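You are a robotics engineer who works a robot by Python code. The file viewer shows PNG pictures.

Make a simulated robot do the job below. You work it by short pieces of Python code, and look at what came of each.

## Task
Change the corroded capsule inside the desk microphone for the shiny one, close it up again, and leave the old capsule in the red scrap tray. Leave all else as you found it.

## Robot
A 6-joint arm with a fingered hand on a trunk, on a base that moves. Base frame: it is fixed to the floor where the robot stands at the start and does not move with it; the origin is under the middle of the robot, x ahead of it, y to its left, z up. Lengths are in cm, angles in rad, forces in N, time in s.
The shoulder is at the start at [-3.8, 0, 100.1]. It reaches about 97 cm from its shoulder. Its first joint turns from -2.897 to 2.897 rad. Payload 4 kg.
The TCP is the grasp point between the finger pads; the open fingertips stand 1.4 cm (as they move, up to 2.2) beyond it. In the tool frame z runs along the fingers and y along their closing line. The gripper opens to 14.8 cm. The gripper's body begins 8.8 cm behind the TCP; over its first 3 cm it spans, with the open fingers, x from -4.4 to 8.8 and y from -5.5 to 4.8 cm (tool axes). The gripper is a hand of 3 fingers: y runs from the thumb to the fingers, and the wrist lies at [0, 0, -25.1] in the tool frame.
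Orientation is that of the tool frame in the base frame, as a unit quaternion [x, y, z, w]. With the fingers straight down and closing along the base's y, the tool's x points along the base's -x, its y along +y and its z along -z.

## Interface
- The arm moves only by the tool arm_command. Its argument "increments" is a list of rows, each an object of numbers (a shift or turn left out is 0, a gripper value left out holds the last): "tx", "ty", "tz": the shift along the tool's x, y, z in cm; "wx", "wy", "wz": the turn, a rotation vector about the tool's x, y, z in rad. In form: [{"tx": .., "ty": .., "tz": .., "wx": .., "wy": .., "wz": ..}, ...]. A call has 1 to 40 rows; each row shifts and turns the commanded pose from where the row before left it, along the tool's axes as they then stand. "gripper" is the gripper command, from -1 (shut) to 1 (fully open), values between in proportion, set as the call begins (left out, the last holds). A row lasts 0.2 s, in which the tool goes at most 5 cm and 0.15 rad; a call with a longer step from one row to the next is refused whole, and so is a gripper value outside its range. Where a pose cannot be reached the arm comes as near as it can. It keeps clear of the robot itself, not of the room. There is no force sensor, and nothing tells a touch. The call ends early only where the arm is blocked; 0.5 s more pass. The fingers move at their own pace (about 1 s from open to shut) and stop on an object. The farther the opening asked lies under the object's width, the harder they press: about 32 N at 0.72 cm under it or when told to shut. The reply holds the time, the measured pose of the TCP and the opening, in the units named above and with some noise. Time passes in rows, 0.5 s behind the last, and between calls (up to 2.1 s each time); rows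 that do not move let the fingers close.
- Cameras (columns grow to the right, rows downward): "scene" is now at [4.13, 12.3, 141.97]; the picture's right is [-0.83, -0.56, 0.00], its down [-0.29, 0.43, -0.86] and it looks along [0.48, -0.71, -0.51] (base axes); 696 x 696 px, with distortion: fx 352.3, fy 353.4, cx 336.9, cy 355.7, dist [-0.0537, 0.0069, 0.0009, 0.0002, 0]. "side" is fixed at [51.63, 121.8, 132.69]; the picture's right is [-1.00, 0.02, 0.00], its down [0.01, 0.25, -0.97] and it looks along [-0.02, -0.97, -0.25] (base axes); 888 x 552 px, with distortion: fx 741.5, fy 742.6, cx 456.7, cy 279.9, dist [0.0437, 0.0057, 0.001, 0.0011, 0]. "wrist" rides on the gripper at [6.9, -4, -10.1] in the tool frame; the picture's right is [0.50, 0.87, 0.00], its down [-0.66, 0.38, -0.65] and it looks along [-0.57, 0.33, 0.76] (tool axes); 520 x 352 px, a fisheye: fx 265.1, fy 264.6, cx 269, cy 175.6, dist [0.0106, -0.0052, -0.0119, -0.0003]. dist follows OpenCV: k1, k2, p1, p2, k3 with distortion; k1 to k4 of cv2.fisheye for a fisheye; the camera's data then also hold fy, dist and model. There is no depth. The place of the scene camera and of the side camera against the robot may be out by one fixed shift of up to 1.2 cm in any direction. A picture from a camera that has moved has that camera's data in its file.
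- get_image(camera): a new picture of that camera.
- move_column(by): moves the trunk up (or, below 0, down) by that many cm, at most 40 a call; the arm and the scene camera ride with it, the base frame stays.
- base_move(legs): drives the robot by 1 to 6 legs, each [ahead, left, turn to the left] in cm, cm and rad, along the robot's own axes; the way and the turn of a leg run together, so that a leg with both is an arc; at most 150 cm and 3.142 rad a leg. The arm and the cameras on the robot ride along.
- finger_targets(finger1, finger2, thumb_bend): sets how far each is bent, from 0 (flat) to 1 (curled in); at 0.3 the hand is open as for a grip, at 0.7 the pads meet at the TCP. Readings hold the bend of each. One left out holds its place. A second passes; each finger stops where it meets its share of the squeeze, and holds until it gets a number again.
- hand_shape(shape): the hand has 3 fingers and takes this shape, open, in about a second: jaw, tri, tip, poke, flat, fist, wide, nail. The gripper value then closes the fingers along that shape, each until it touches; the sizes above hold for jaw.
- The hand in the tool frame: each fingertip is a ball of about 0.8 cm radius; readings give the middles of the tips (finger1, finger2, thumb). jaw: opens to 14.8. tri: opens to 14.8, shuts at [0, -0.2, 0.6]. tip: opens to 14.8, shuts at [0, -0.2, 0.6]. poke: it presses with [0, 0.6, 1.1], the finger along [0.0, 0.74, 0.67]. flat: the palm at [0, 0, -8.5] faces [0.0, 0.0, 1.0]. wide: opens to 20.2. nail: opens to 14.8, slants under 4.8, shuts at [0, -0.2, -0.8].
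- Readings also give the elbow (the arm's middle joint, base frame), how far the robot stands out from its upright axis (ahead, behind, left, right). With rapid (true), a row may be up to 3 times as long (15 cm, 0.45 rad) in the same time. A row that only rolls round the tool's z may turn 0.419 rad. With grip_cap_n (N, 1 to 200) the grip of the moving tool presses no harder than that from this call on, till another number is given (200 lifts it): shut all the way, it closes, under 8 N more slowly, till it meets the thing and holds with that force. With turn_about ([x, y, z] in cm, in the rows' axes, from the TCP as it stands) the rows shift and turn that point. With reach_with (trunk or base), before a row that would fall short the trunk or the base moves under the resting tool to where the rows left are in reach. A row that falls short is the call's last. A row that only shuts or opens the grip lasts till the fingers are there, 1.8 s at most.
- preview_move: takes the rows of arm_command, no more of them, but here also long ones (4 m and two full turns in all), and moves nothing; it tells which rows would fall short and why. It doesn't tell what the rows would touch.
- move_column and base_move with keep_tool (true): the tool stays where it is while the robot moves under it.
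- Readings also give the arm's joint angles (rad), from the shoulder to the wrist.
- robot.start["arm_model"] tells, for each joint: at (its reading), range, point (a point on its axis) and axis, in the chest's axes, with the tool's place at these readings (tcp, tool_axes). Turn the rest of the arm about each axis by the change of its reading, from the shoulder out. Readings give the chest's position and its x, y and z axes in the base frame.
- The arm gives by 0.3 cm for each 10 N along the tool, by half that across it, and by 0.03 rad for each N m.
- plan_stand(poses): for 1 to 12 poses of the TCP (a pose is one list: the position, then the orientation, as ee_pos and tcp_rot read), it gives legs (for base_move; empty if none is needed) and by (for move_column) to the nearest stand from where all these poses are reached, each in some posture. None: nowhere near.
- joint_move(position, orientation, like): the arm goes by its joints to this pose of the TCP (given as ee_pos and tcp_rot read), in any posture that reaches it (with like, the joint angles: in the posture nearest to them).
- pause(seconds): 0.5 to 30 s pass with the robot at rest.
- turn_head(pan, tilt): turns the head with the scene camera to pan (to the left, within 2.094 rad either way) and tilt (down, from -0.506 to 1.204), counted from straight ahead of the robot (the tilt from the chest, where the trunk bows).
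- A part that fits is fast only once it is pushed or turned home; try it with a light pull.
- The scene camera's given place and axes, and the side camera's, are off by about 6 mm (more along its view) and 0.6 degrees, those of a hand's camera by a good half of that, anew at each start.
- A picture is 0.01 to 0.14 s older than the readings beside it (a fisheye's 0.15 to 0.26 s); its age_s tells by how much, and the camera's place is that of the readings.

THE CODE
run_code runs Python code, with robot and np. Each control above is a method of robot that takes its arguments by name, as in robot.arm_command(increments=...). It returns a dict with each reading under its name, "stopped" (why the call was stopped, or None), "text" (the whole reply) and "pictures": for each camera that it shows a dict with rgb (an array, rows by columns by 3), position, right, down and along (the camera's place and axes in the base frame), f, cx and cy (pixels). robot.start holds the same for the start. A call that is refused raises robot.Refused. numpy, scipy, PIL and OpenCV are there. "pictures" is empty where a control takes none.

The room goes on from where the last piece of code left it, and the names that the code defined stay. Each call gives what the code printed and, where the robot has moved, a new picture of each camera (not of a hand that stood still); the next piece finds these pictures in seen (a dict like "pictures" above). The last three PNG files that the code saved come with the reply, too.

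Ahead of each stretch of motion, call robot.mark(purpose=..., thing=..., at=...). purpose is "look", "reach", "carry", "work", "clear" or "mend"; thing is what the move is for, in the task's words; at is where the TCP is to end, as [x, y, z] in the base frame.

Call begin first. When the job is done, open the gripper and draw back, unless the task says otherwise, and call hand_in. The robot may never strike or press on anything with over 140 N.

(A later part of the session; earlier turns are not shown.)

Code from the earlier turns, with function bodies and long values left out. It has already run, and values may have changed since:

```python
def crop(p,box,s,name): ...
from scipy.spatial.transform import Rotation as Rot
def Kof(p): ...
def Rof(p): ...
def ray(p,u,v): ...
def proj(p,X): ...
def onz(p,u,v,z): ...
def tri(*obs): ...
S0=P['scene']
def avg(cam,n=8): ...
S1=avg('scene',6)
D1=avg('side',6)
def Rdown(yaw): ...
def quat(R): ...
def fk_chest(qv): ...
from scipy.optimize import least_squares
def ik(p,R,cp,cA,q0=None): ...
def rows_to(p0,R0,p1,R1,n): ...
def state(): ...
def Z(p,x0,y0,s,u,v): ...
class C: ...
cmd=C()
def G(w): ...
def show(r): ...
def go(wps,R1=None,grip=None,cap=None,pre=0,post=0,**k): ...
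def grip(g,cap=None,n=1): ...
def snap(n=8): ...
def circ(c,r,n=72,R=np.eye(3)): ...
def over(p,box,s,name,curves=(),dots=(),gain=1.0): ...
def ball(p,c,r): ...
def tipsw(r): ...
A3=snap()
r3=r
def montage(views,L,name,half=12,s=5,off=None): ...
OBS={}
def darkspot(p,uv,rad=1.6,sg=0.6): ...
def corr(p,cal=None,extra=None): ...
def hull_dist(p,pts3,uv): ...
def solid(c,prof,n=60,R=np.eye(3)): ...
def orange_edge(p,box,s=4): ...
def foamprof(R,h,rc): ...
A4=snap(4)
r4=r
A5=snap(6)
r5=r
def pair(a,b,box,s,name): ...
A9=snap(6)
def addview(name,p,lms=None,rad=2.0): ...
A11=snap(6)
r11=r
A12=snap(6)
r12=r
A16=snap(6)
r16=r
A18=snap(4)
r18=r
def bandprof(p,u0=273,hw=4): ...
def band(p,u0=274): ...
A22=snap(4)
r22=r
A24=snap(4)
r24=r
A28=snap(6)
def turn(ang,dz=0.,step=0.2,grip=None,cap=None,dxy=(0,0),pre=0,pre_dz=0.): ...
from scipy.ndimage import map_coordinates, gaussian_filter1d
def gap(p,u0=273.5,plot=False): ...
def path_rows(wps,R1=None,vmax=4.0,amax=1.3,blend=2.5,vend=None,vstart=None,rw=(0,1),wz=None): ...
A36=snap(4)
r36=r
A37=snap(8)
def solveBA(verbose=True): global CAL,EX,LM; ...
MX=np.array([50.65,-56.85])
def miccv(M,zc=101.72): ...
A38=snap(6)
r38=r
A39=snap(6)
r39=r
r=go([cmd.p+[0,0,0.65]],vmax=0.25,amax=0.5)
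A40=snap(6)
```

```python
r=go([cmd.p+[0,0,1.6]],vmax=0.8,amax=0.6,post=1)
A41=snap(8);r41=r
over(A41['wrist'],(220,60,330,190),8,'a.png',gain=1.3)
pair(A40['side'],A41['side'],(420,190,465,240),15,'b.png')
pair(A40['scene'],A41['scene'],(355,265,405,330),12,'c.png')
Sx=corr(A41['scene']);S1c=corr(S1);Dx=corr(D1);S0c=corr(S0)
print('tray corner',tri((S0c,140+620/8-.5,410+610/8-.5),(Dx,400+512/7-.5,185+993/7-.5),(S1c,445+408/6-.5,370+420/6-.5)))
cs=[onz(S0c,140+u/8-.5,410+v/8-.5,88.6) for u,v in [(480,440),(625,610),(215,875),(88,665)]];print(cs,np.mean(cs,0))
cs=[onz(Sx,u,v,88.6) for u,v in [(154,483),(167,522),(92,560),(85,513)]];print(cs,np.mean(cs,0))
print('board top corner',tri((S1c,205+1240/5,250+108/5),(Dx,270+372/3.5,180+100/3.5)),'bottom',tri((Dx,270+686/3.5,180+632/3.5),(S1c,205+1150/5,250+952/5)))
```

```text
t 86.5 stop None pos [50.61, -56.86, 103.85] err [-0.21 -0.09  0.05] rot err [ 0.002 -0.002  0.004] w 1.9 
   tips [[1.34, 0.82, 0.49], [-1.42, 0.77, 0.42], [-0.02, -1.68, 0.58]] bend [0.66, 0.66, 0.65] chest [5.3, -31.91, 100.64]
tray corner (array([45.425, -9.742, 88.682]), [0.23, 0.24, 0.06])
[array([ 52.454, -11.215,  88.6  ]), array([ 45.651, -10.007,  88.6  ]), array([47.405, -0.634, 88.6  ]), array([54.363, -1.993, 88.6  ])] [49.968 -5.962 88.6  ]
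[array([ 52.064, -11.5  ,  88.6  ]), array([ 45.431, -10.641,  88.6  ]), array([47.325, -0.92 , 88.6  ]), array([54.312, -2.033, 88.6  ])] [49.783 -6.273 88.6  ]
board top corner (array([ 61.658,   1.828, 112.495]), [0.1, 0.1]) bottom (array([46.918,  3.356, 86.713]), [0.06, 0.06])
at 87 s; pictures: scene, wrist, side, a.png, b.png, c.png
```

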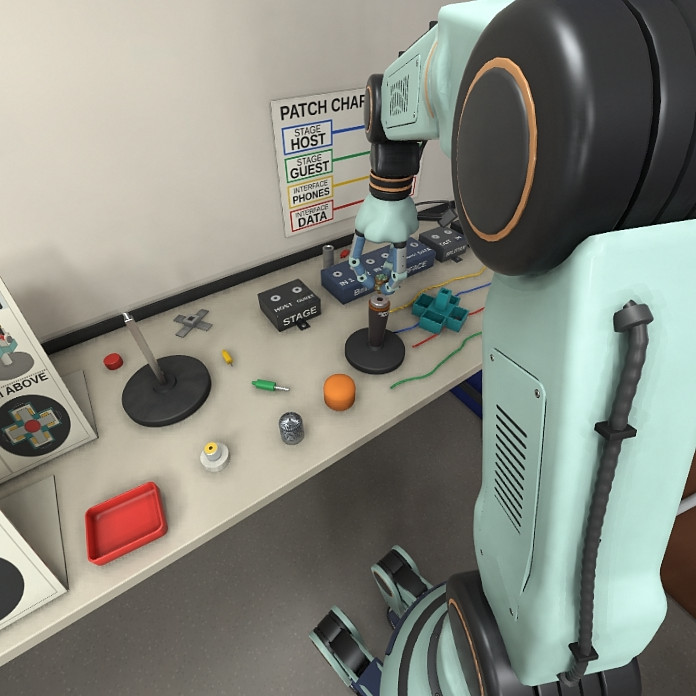

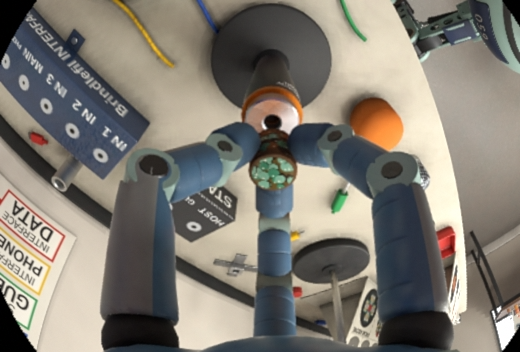

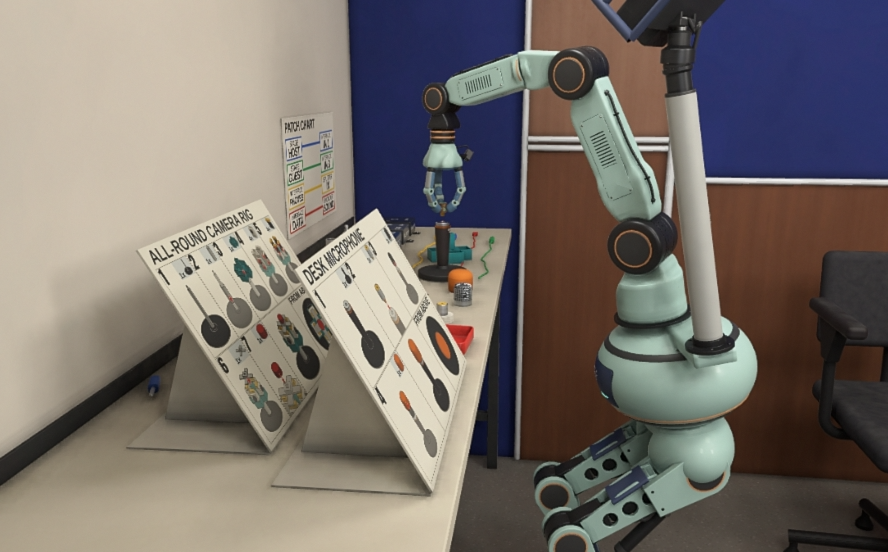

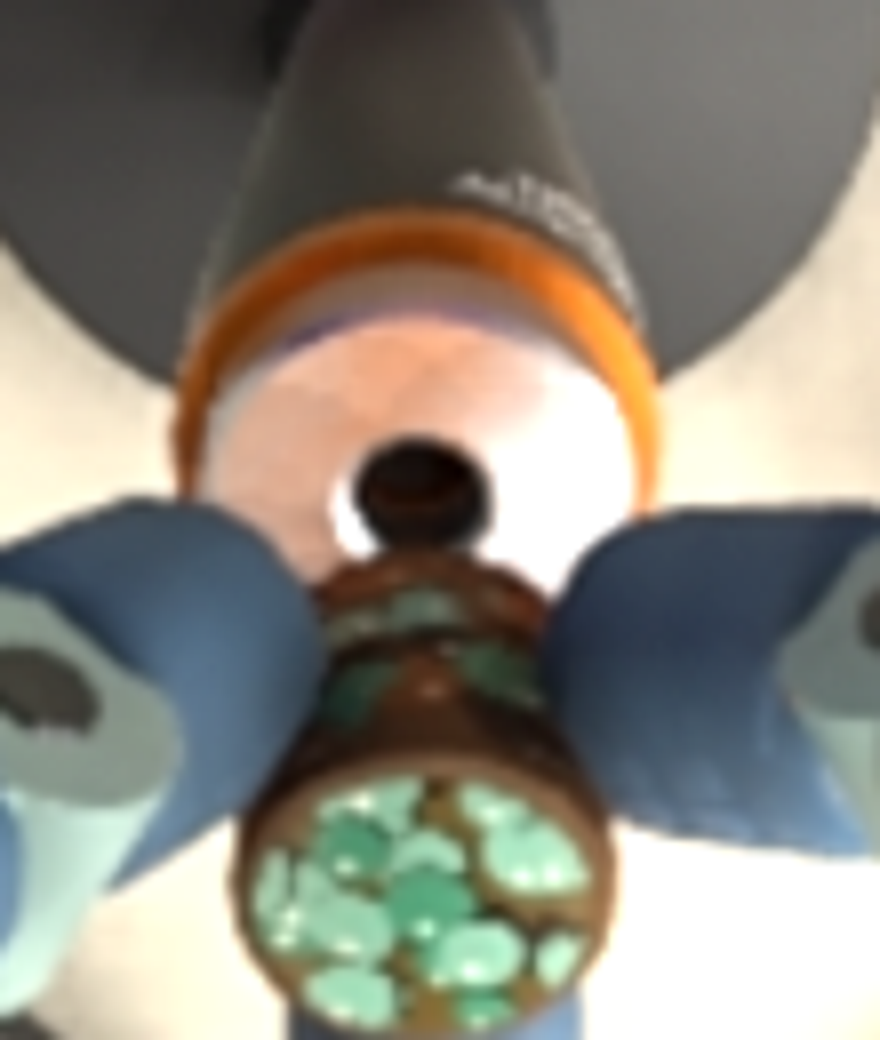

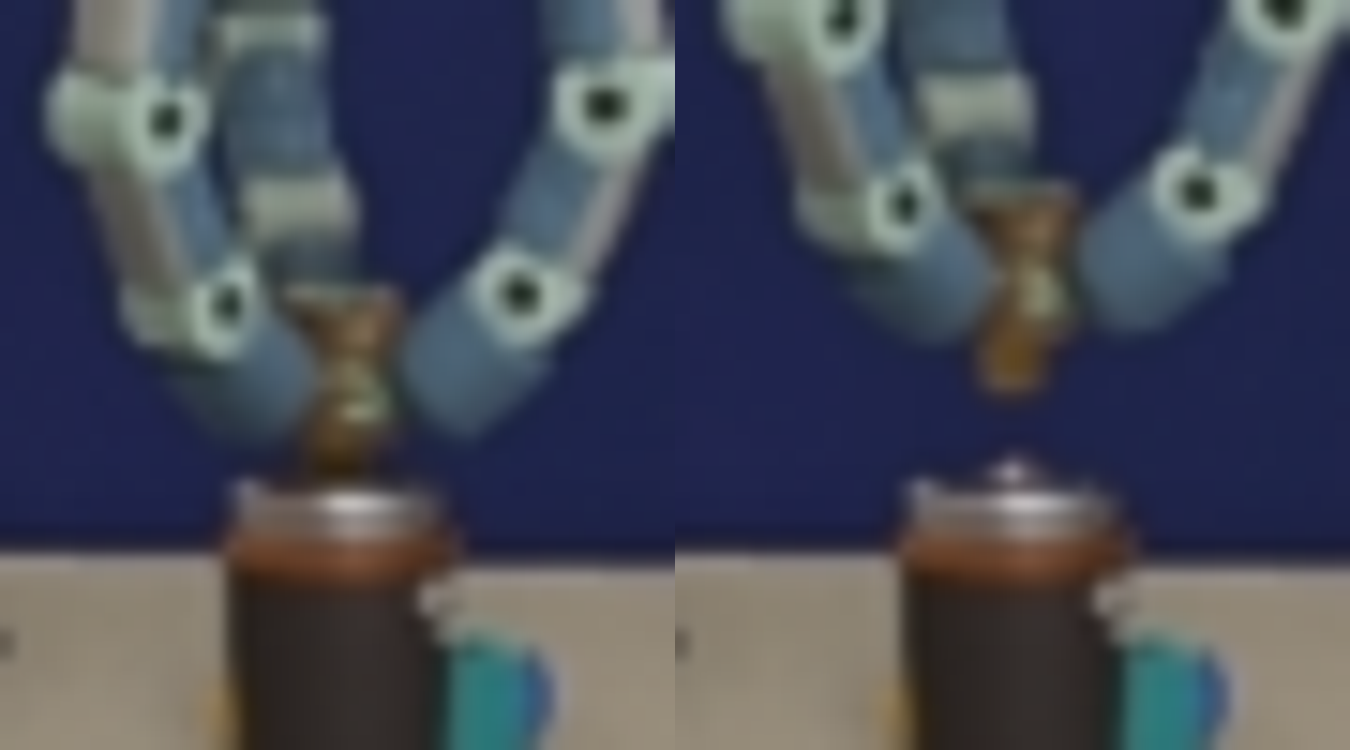

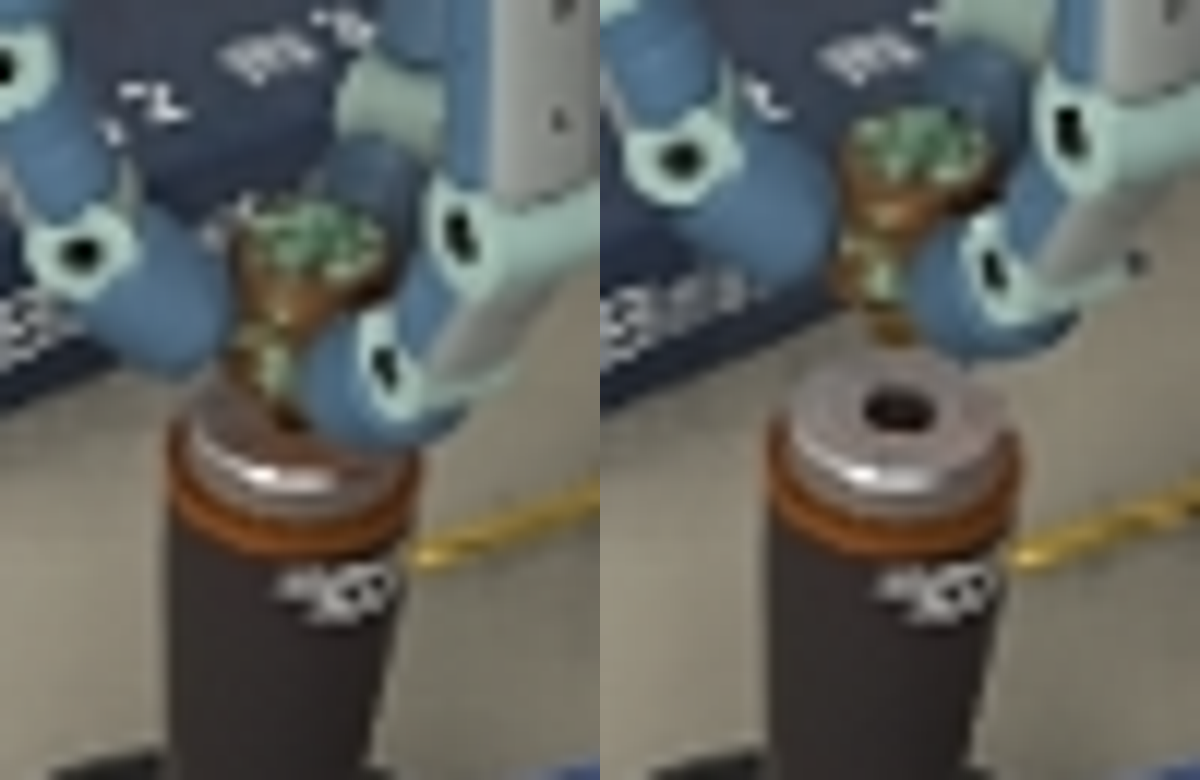

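```python
REF_cmd=cmd.p.copy()
TP=np.array([50.4,-6.6])
robot.mark(purpose='carry',thing='corroded capsule, to the red scrap tray',at=[*TP,89.6])
wp=[[50.8,-52,105.0],[50.4,-18,101],[*TP,97.0],[*TP,89.6]]
rows,_,_=path_rows(wp,vmax=4.2,amax=1.1,blend=4,vend=(0.8,0.7));print(robot.preview_move(increments=rows)['text'])
r=go(wp,vmax=4.2,amax=1.1,blend=4,vend=(0.8,0.7))
A42=snap(4);r42=r
over(A42['wrist'],(120,20,420,290),3,'a.png')
over(A42['scene'],(40,400,240,600),5,'b.png')
```

```text
every row is in reach
fingertips at the last pose, as now bent (base frame): [[48.8, -6.3, 89.1], [51.4, -5.6, 89.1], [50.7, -8.4, 89.0]]
t 90.6 stop None pos [50.19, -6.65, 89.57] err [-0.21 -0.05 -0.03] rot err [ 0.    -0.002  0.002] w 1.84 
   tips [[1.45, 0.73, 0.53], [-1.42, 0.77, 0.42], [-0.02, -1.68, 0.58]] bend [0.66, 0.66, 0.65] chest [5.29, -31.91, 100.64]
at 91 s; pictures: scene, wrist, side, a.png, b.png
```

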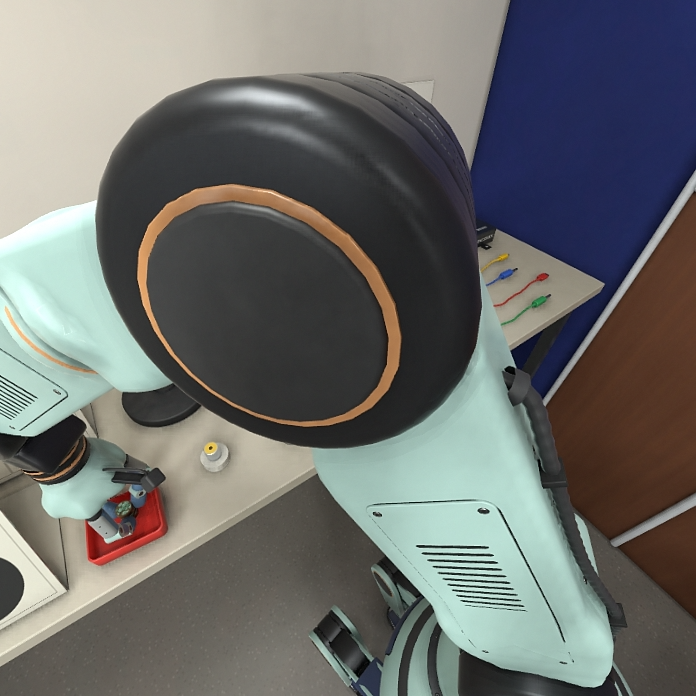

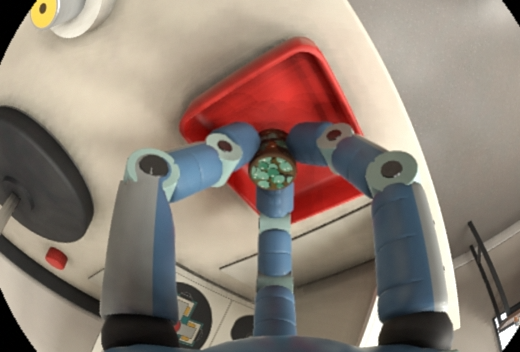

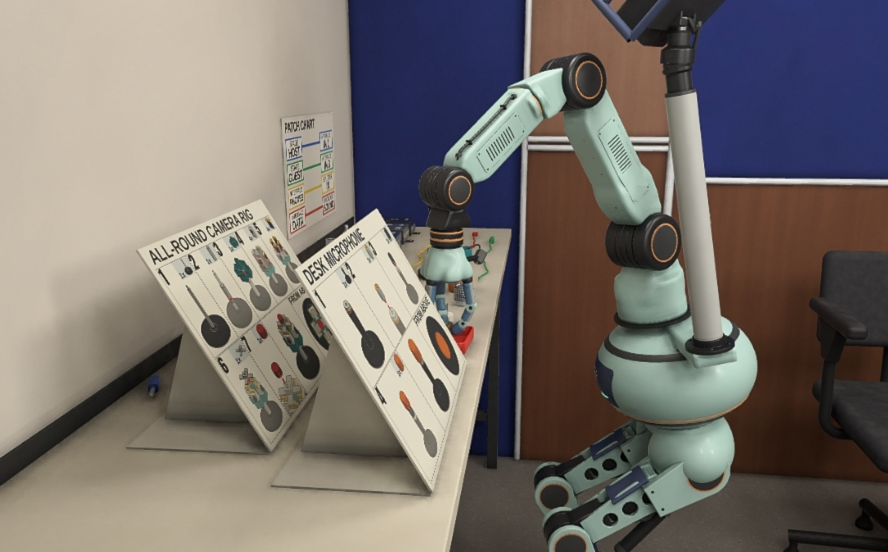

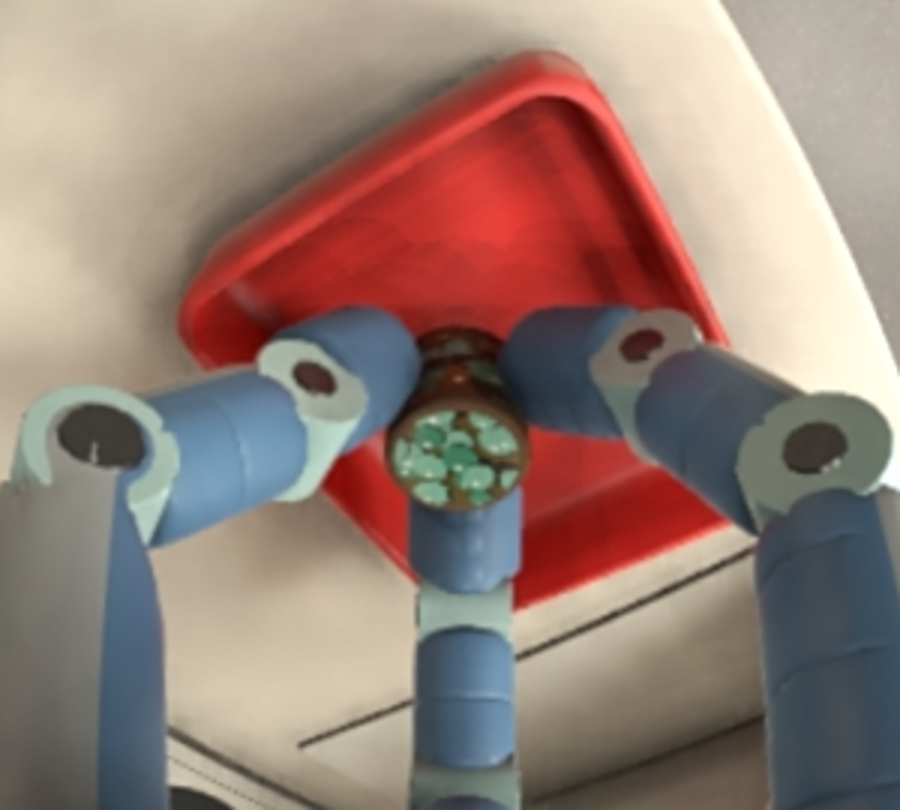

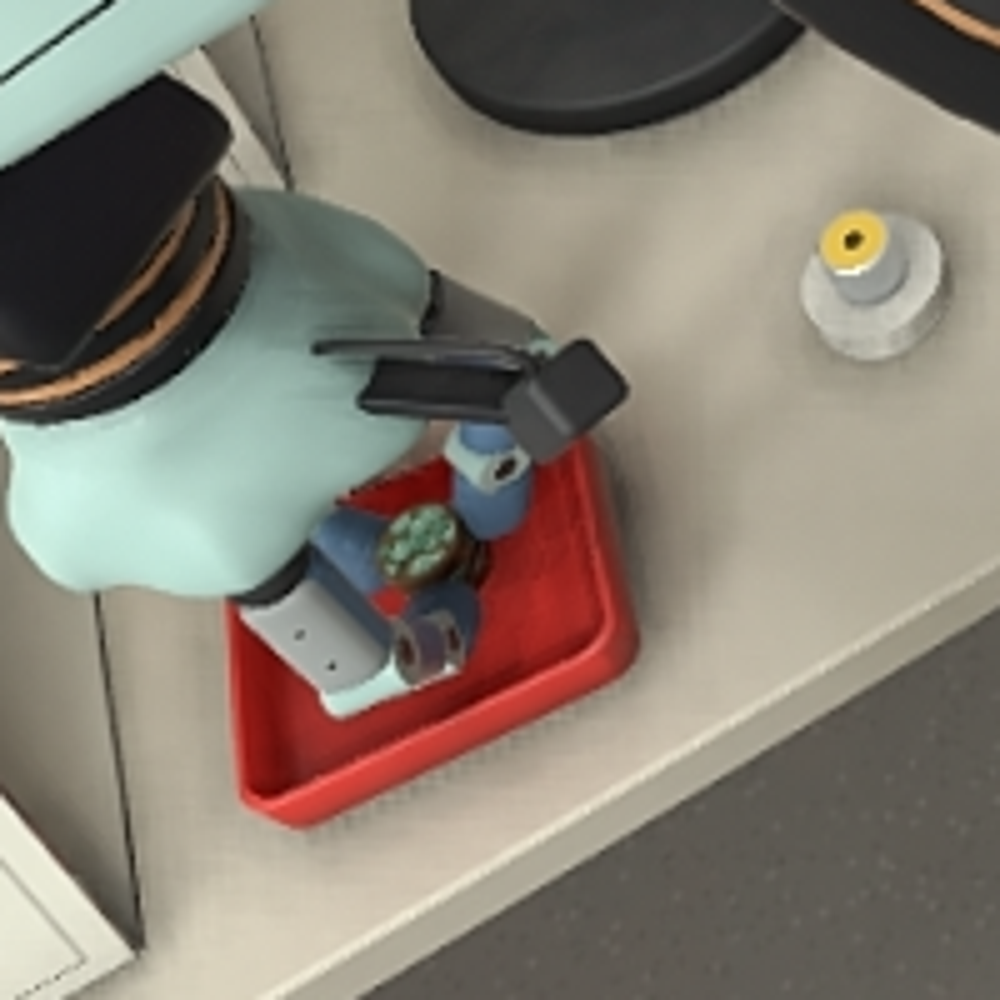

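```python
robot.mark(purpose='clear',thing='corroded capsule',at=[*TP,94])
r=grip(G(3.3))
NC=LM['cap'].copy()
robot.mark(purpose='reach',thing='shiny capsule',at=[NC[0],NC[1],89.4])
r=go([[*TP,95.0],[NC[0]+.2,NC[1]+.08,95.0],[NC[0]+.2,NC[1]+.08,92.0]],vmax=3.5,amax=1.0,blend=2.5,post=1)
A43=snap(6);r43=r
cv=[circ(NC,1.12),circ(NC-[0,0,2.3],1.12)]
over(corr(A43['wrist']),(215,70,335,190),8,'a.png',cv,[NC])
over(corr(A43['scene']),(60,400,260,590),5,'b.png',cv)
over(corr(A43['side']),(420,270,475,335),14,'c.png',cv)
```

```text
t 91.9 stop None pos [50.19, -6.64, 89.58] err [-0.21 -0.04 -0.02] rot err [ 0.001 -0.004  0.004] w 3.45 
   tips [[2.04, 1.25, 0.6], [-2.13, 1.26, 0.63], [-0.07, -2.41, 0.6]] bend [0.61, 0.61, 0.61] chest [5.3, -31.91, 100.64]
t 94.2 stop None pos [50.97, -20.66, 92.1] err [-0.16  -0.112  0.1  ] rot err [ 0.    -0.002  0.004] w 3.34 
   tips [[2.04, 1.25, 0.6], [-2.13, 1.26, 0.63], [-0.07, -2.41, 0.6]] bend [0.61, 0.61, 0.61] chest [5.29, -31.91, 100.64]
at 94 s; pictures: scene, wrist, side, a.png, b.png, c.png
```

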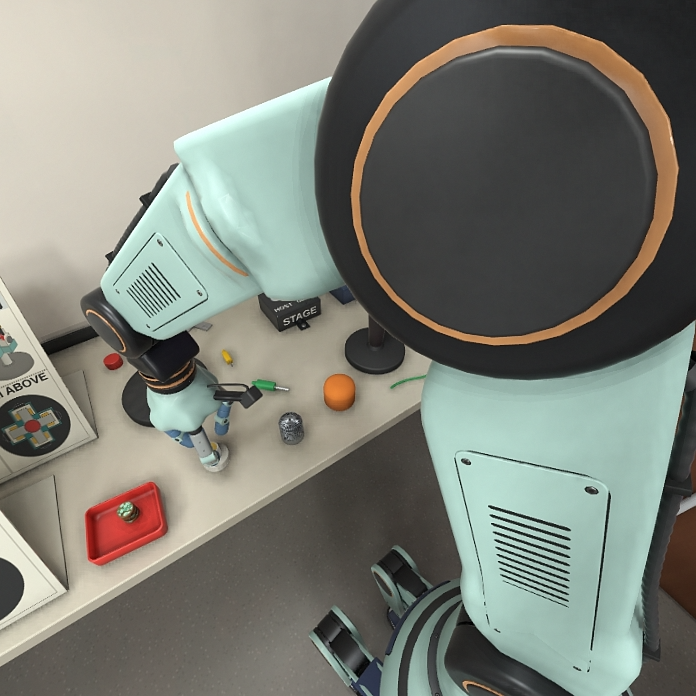

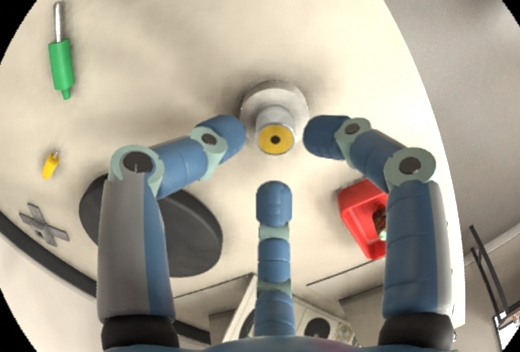

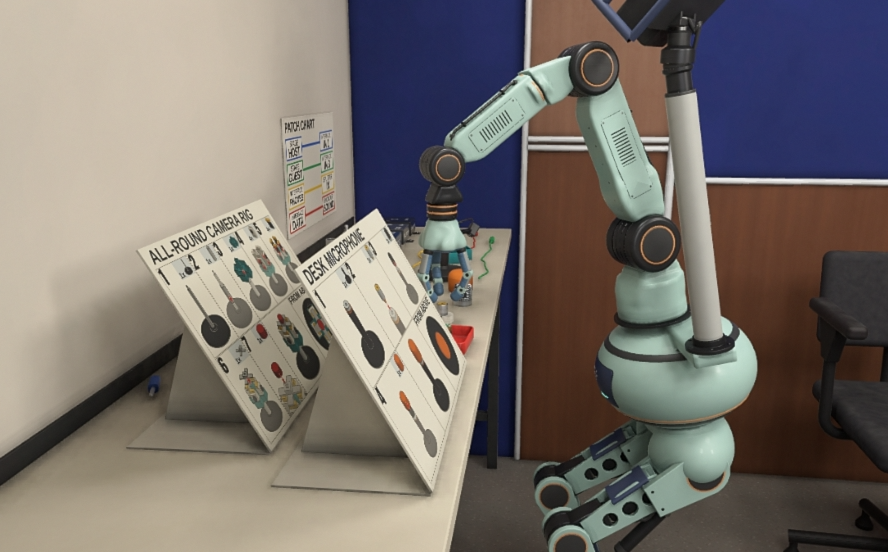

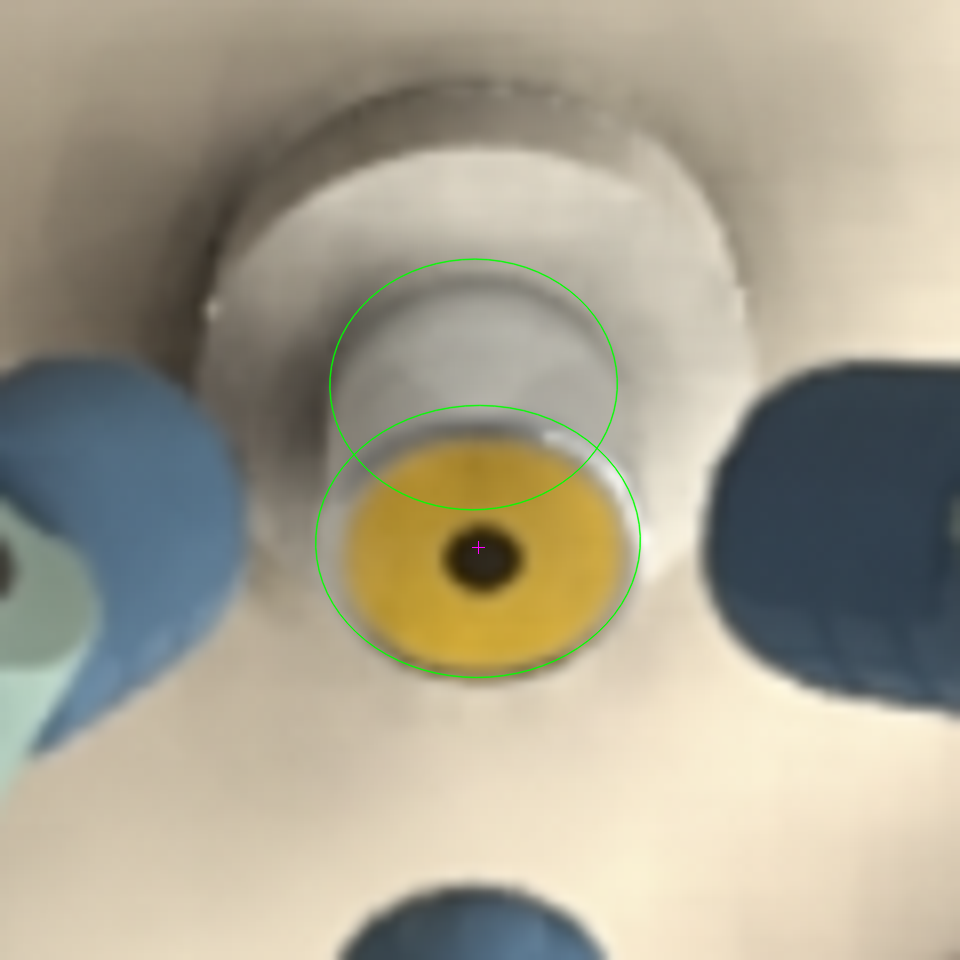

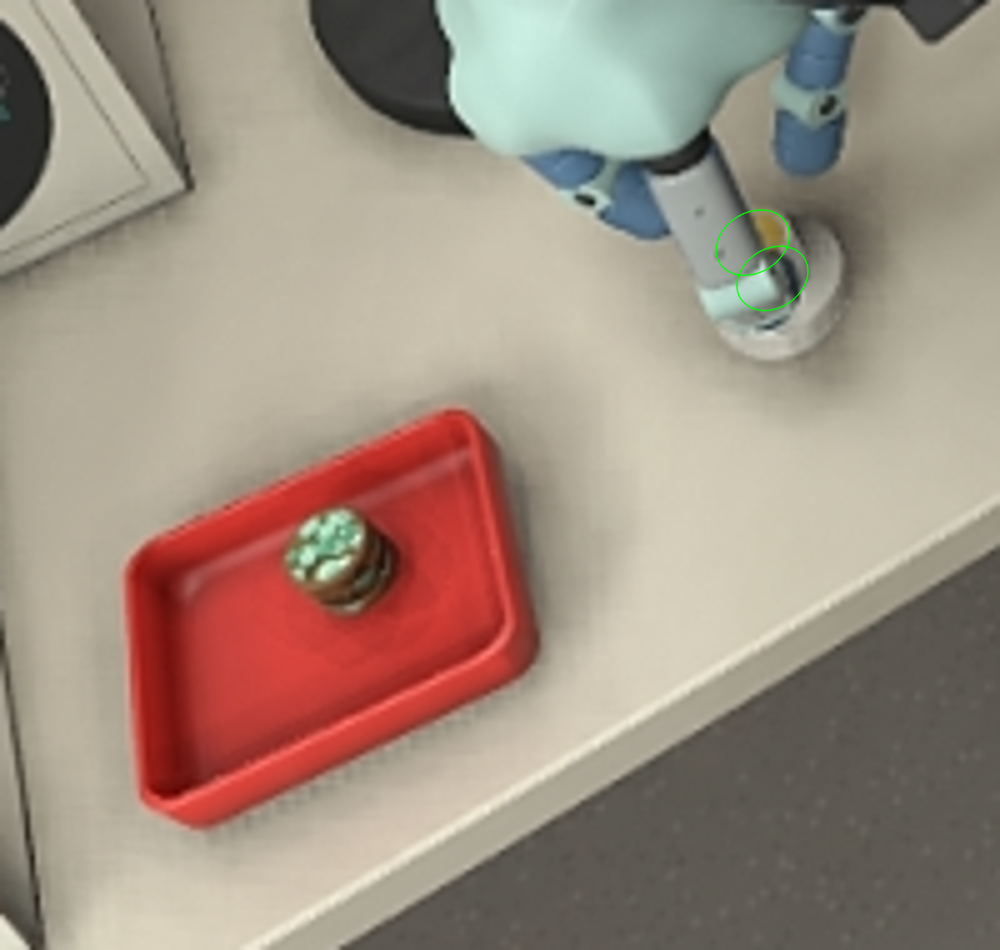

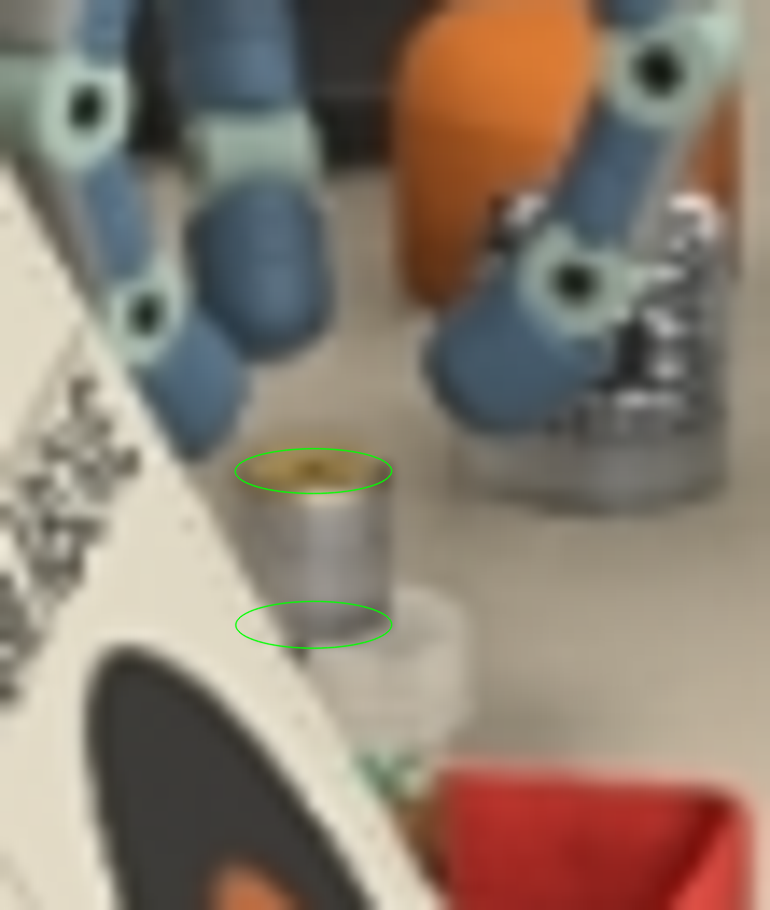

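```python
w=corr(A43['wrist']);u=darkspot(w,np.array([274.9,139.3]),2,2.0);X=onz(w,*u,NC[2]);print(u,X)
tgt=(X[:2]+NC[:2])/2
d=np.r_[tgt-np.array(r['ee_pos'][:2]),89.52-r['ee_pos'][2]];print(d)
r=go([cmd.p+d],vmax=1.2,amax=0.7)
A44=snap(4);r44=r
r=grip(-1,cap=16)
A45=snap(6);r45=r
pair(A44['wrist'],A45['wrist'],(220,80,330,200),6,'a.png')
pair(A39['wrist'],A45['wrist'],(220,80,330,200),6,'b.png')
```

```text
[274.8 139.3] [ 50.975 -20.535  89.813]
[-0.018  0.079 -2.58 ]
t 95.6 stop None pos [50.88, -20.5, 89.52] err [-0.232 -0.031  0.1  ] rot err [ 0.    -0.002  0.004] w 3.34 
   tips [[2.04, 1.25, 0.6], [-2.13, 1.26, 0.63], [-0.07, -2.41, 0.6]] bend [0.61, 0.61, 0.61] chest [5.3, -31.91, 100.64]
t 97.0 stop None pos [50.9, -20.57, 89.56] err [-0.212 -0.101  0.14 ] rot err [-0.002 -0.002  0.004] w 1.8 
   tips [[1.37, 0.85, 0.57], [-1.49, 0.86, 0.44], [-0.05, -1.44, 0.6]] bend [0.66, 0.65, 0.66] chest [5.31, -31.92, 100.64]
at 97 s; pictures: scene, wrist, side, a.png, b.png
```

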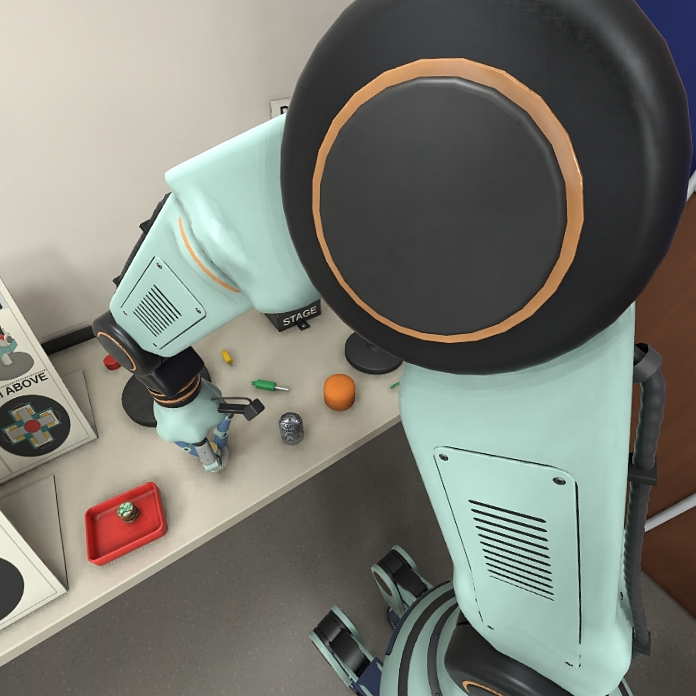

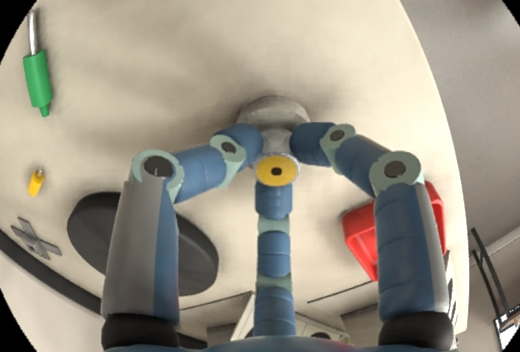

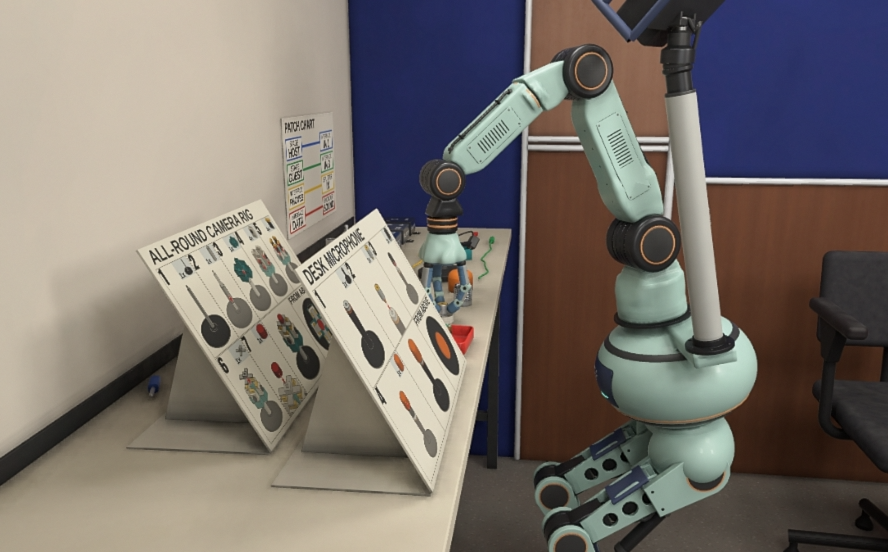

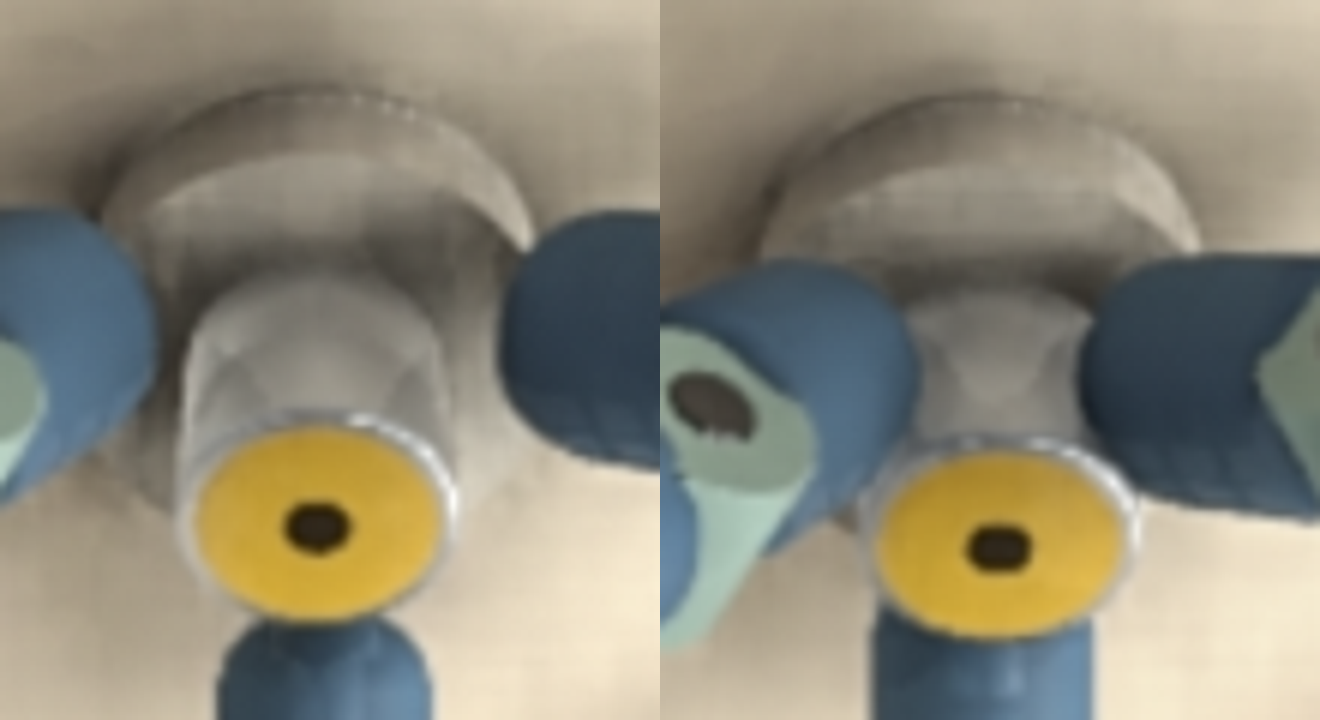

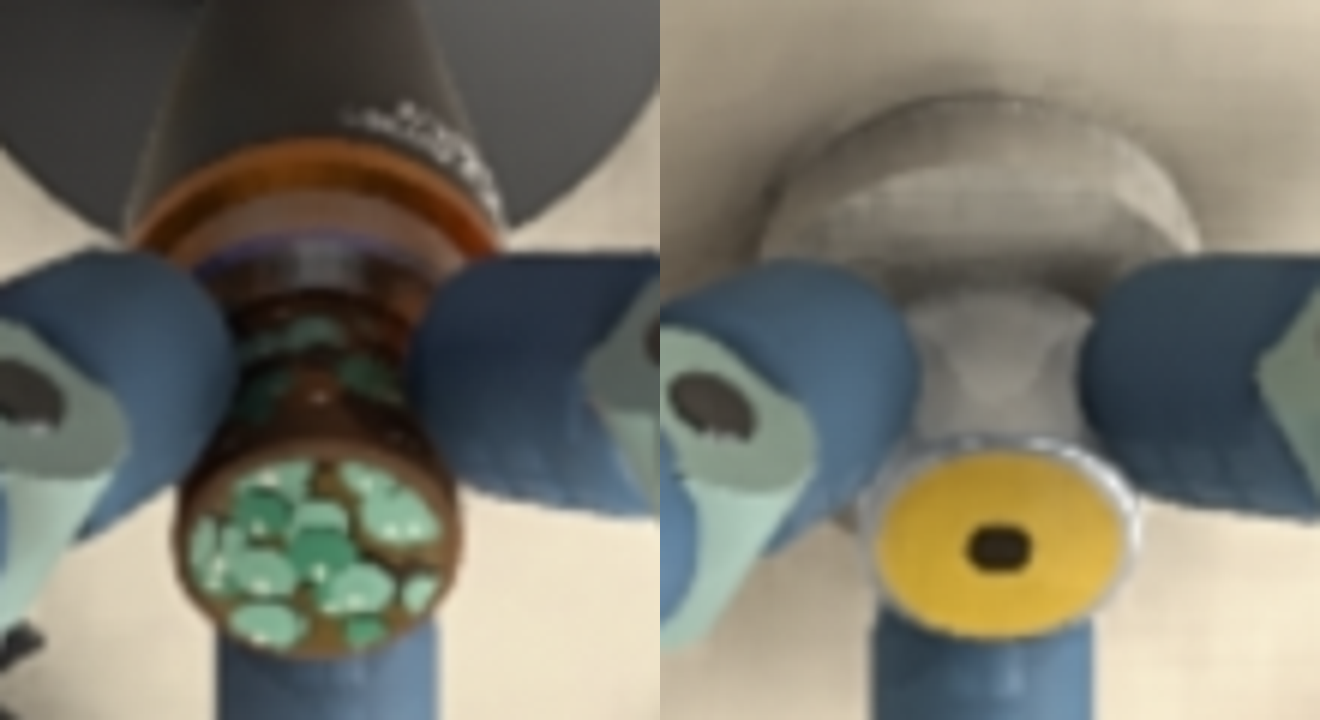

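```python
robot.mark(purpose='carry',thing='shiny capsule, into the microphone',at=[*MX,101.5])
r=go([cmd.p+[0,0,2.4]],vmax=0.8,amax=0.5)
A46=snap(6);r46=r
pair(A45['wrist'],A46['wrist'],(220,70,330,200),6,'a.png')
pair(A45['side'],A46['side'],(420,275,470,335),13,'b.png')
```

```text
t 98.5 stop None pos [51.15, -20.48, 91.91] err [ 0.038 -0.011  0.09 ] rot err [ 0.001 -0.004  0.004] w 1.8 
   tips [[1.4, 0.89, 0.55], [-1.49, 0.86, 0.44], [-0.05, -1.44, 0.6]] bend [0.66, 0.65, 0.66] chest [5.3, -31.91, 100.64]
at 98 s; pictures: scene, wrist, side, a.png, b.png
```

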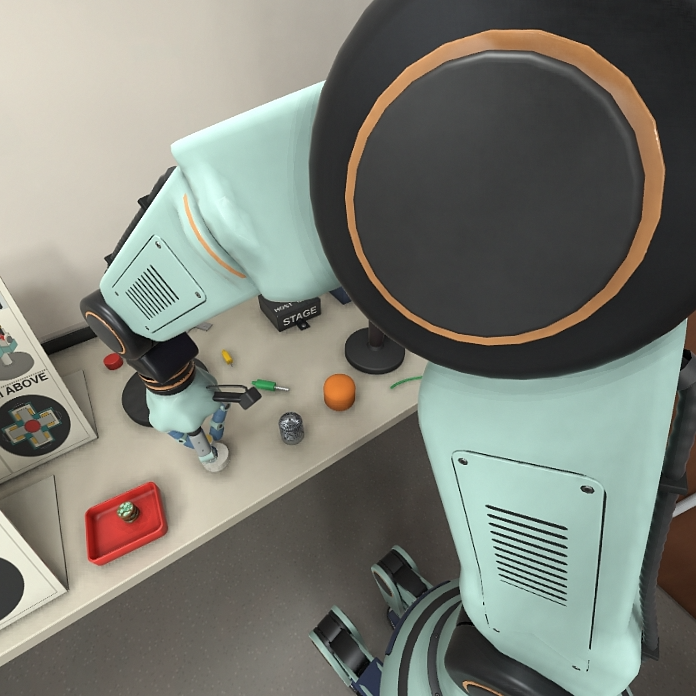

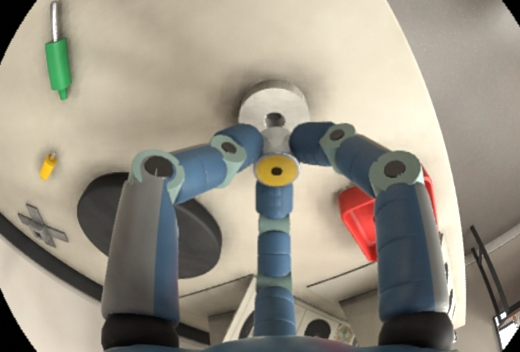

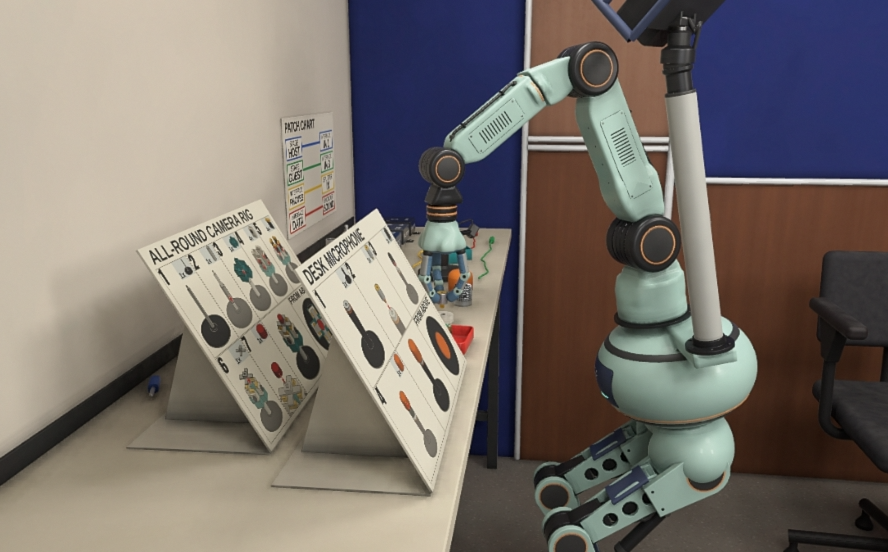

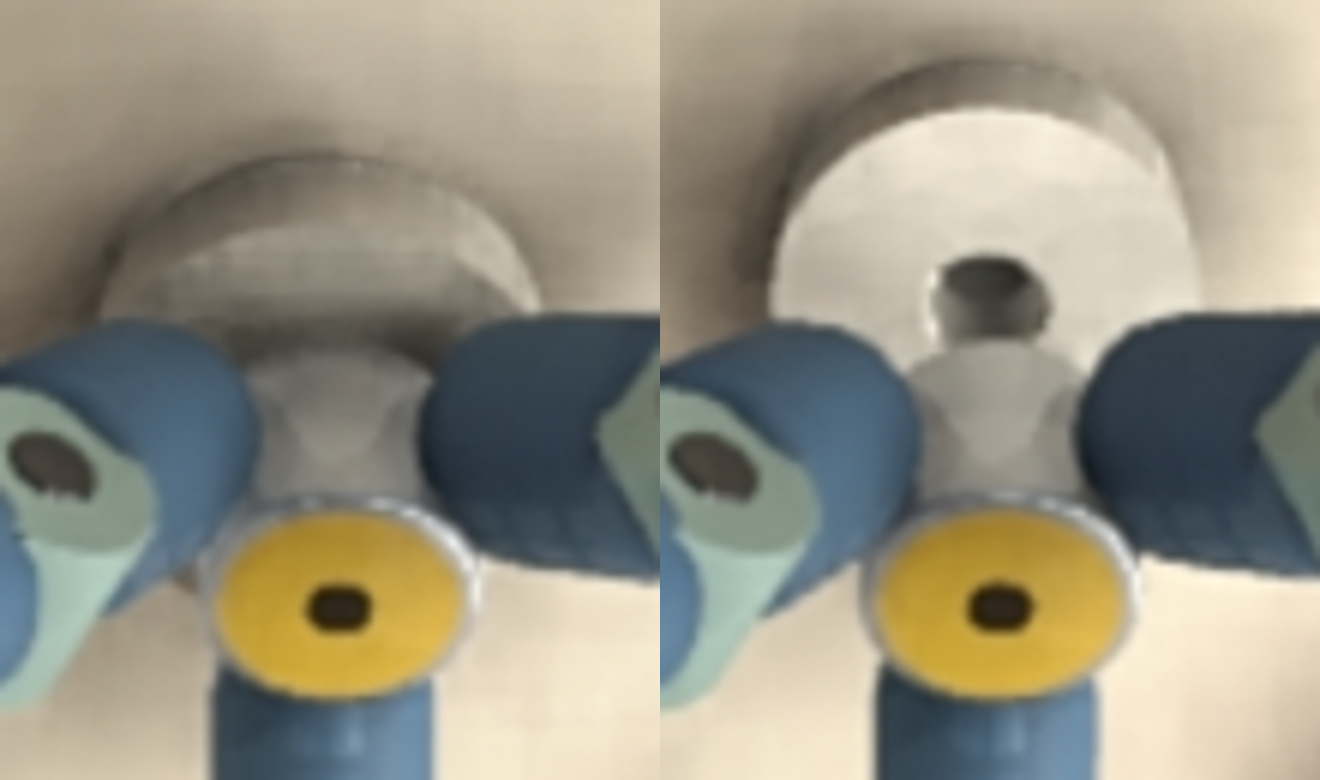

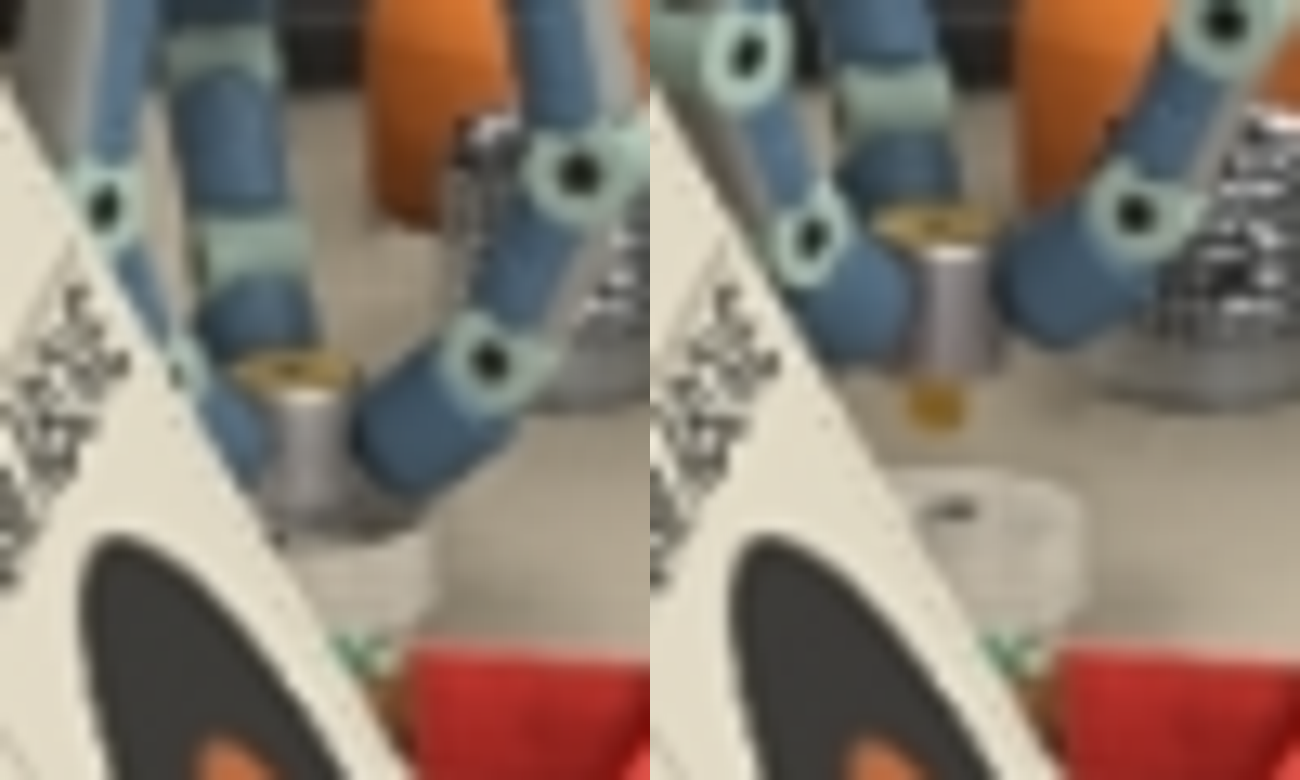

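```python
def radial_edge(p,c,feat,r0,r1,angs=None,asp=1.0,sign=-1,half=False):
    im=p['rgb'].astype(float);F=feat(im);out=[]
    for a in (np.linspace(0,2*np.pi,72,endpoint=False) if angs is None else angs):
        rr=np.arange(r0,r1,.05);u=c[0]+rr*np.cos(a);v=c[1]+rr*np.sin(a)*asp
        f=map_coordinates(F,[v,u],order=3);d=gaussian_filter1d(np.gradient(f),8)*sign
        k=d.argmax()
        if 3<k<len(rr)-4: out.append((u[k],v[k]))
    return np.array(out)
goldf=lambda im:(im[...,0]+im[...,1])/2-im[...,2]
def toolcam(r_or_none,p):
    # the wrist camera in the tool frame, with calibration
    q=dict(p);a=np.radians(30.);
    q['position']=TC_pos.copy();q['right'],q['down'],q['along']=TC_R.T;return corr(q)
# nominal mount from all readings
ps=[];Rs=[]
for a,rr in [(A3,r3),(A4,r4),(A5,r5),(A11,r11),(A12,r12),(A16,r16),(A18,r18),(A22,r22),(A24,r24),(A36,r36),(A38,r38),(A39,r39),(A41,r41),(A43,r43),(A44,r44),(A45,r45)]:
    Rm=Rot.from_quat(rr['tcp_rot']).as_matrix();ps.append(Rm.T@(a['wrist']['position']-rr['ee_pos']));Rs.append(Rm.T@Rof(a['wrist']))
print(np.mean(ps,0),np.std(ps,0));TC_pos=np.mean(ps,0);TC_R=Rot.from_matrix(Rs).mean().as_matrix();print(TC_R.T)
def circ_res(p,e,c,n,rad):
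    out=[]
    for u,v in e:
        o,d=ray(p,u,v);X=o+d*((c-o)@n)/(d@n);out.append(np.linalg.norm(X-c)-rad)
    return np.array(out)
def nrm(a,b): n=np.array([a,b,-1.]);return n/np.linalg.norm(n)
def fitgold(a,c0,rad=None,tilt=True,z=None):
    p=toolcam(None,a['wrist']);dot=darkspot(p,np.array(c0),2.5,2.0)
    e=radial_edge(p,dot,goldf,12,25,asp=.8)
    def f(x):
        return circ_res(p,e,np.array([x[0],x[1],x[2] if z is None else z]),nrm(*(x[3:5] if tilt else (0,0))),x[5] if rad is None else rad)
    s=least_squares(f,[0,0,-.3,0,0,.95],loss='soft_l1',f_scale=.01)
    return s.x,np.std(s.fun),dot
print('A43',fitgold(A43,(274.8,139.3),tilt=False,z=r43['ee_pos'][2]-89.81))
print('A44',fitgold(A44,(272.6,167.3),tilt=False,z=r44['ee_pos'][2]-89.81))
RG=fitgold(A44,(272.6,167.3),tilt=False,z=r44['ee_pos'][2]-89.81)[0][5]
for nm,a,c in [('A43',A43,(274.8,139.3)),('A44',A44,(272.6,167.3)),('A45',A45,(276,171)),('A46',A46,(276,171))]: print(nm,fitgold(a,c,rad=RG))
```

```text
[  6.878  -3.922 -10.061] [0.082 0.037 0.049]
[[ 0.499  0.866  0.   ]
 [-0.656  0.378 -0.653]
 [-0.566  0.326  0.757]]
A43 (array([-0.114,  0.178, -0.273,  0.   ,  0.   ,  0.954]), np.float64(0.006560115237814979), array([274.8, 139.3]))
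A44 (array([-0.124, -0.004, -0.286, -0.   ,  0.   ,  0.963]), np.float64(0.00957510401368943), array([272.3, 167.4]))
A43 (array([-0.168,  0.213,  2.388,  0.003,  0.01 ,  0.95 ]), np.float64(0.006124858654477847), array([274.8, 139.3]))
A44 (array([-0.159,  0.018, -0.239,  0.012, -0.01 ,  0.95 ]), np.float64(0.008377835509602848), array([272.3, 167.4]))
A45 (array([-0.183,  0.231, -0.36 ,  0.002,  0.018,  0.95 ]), np.float64(0.007174603434293389), array([276. , 170.9]))
A46 (array([-0.17 ,  0.233, -0.361,  0.01 ,  0.007,  0.95 ]), np.float64(0.005319611099894832), array([276.1, 170.8]))
at 98 s; pictures: none, as the robot has not moved
```

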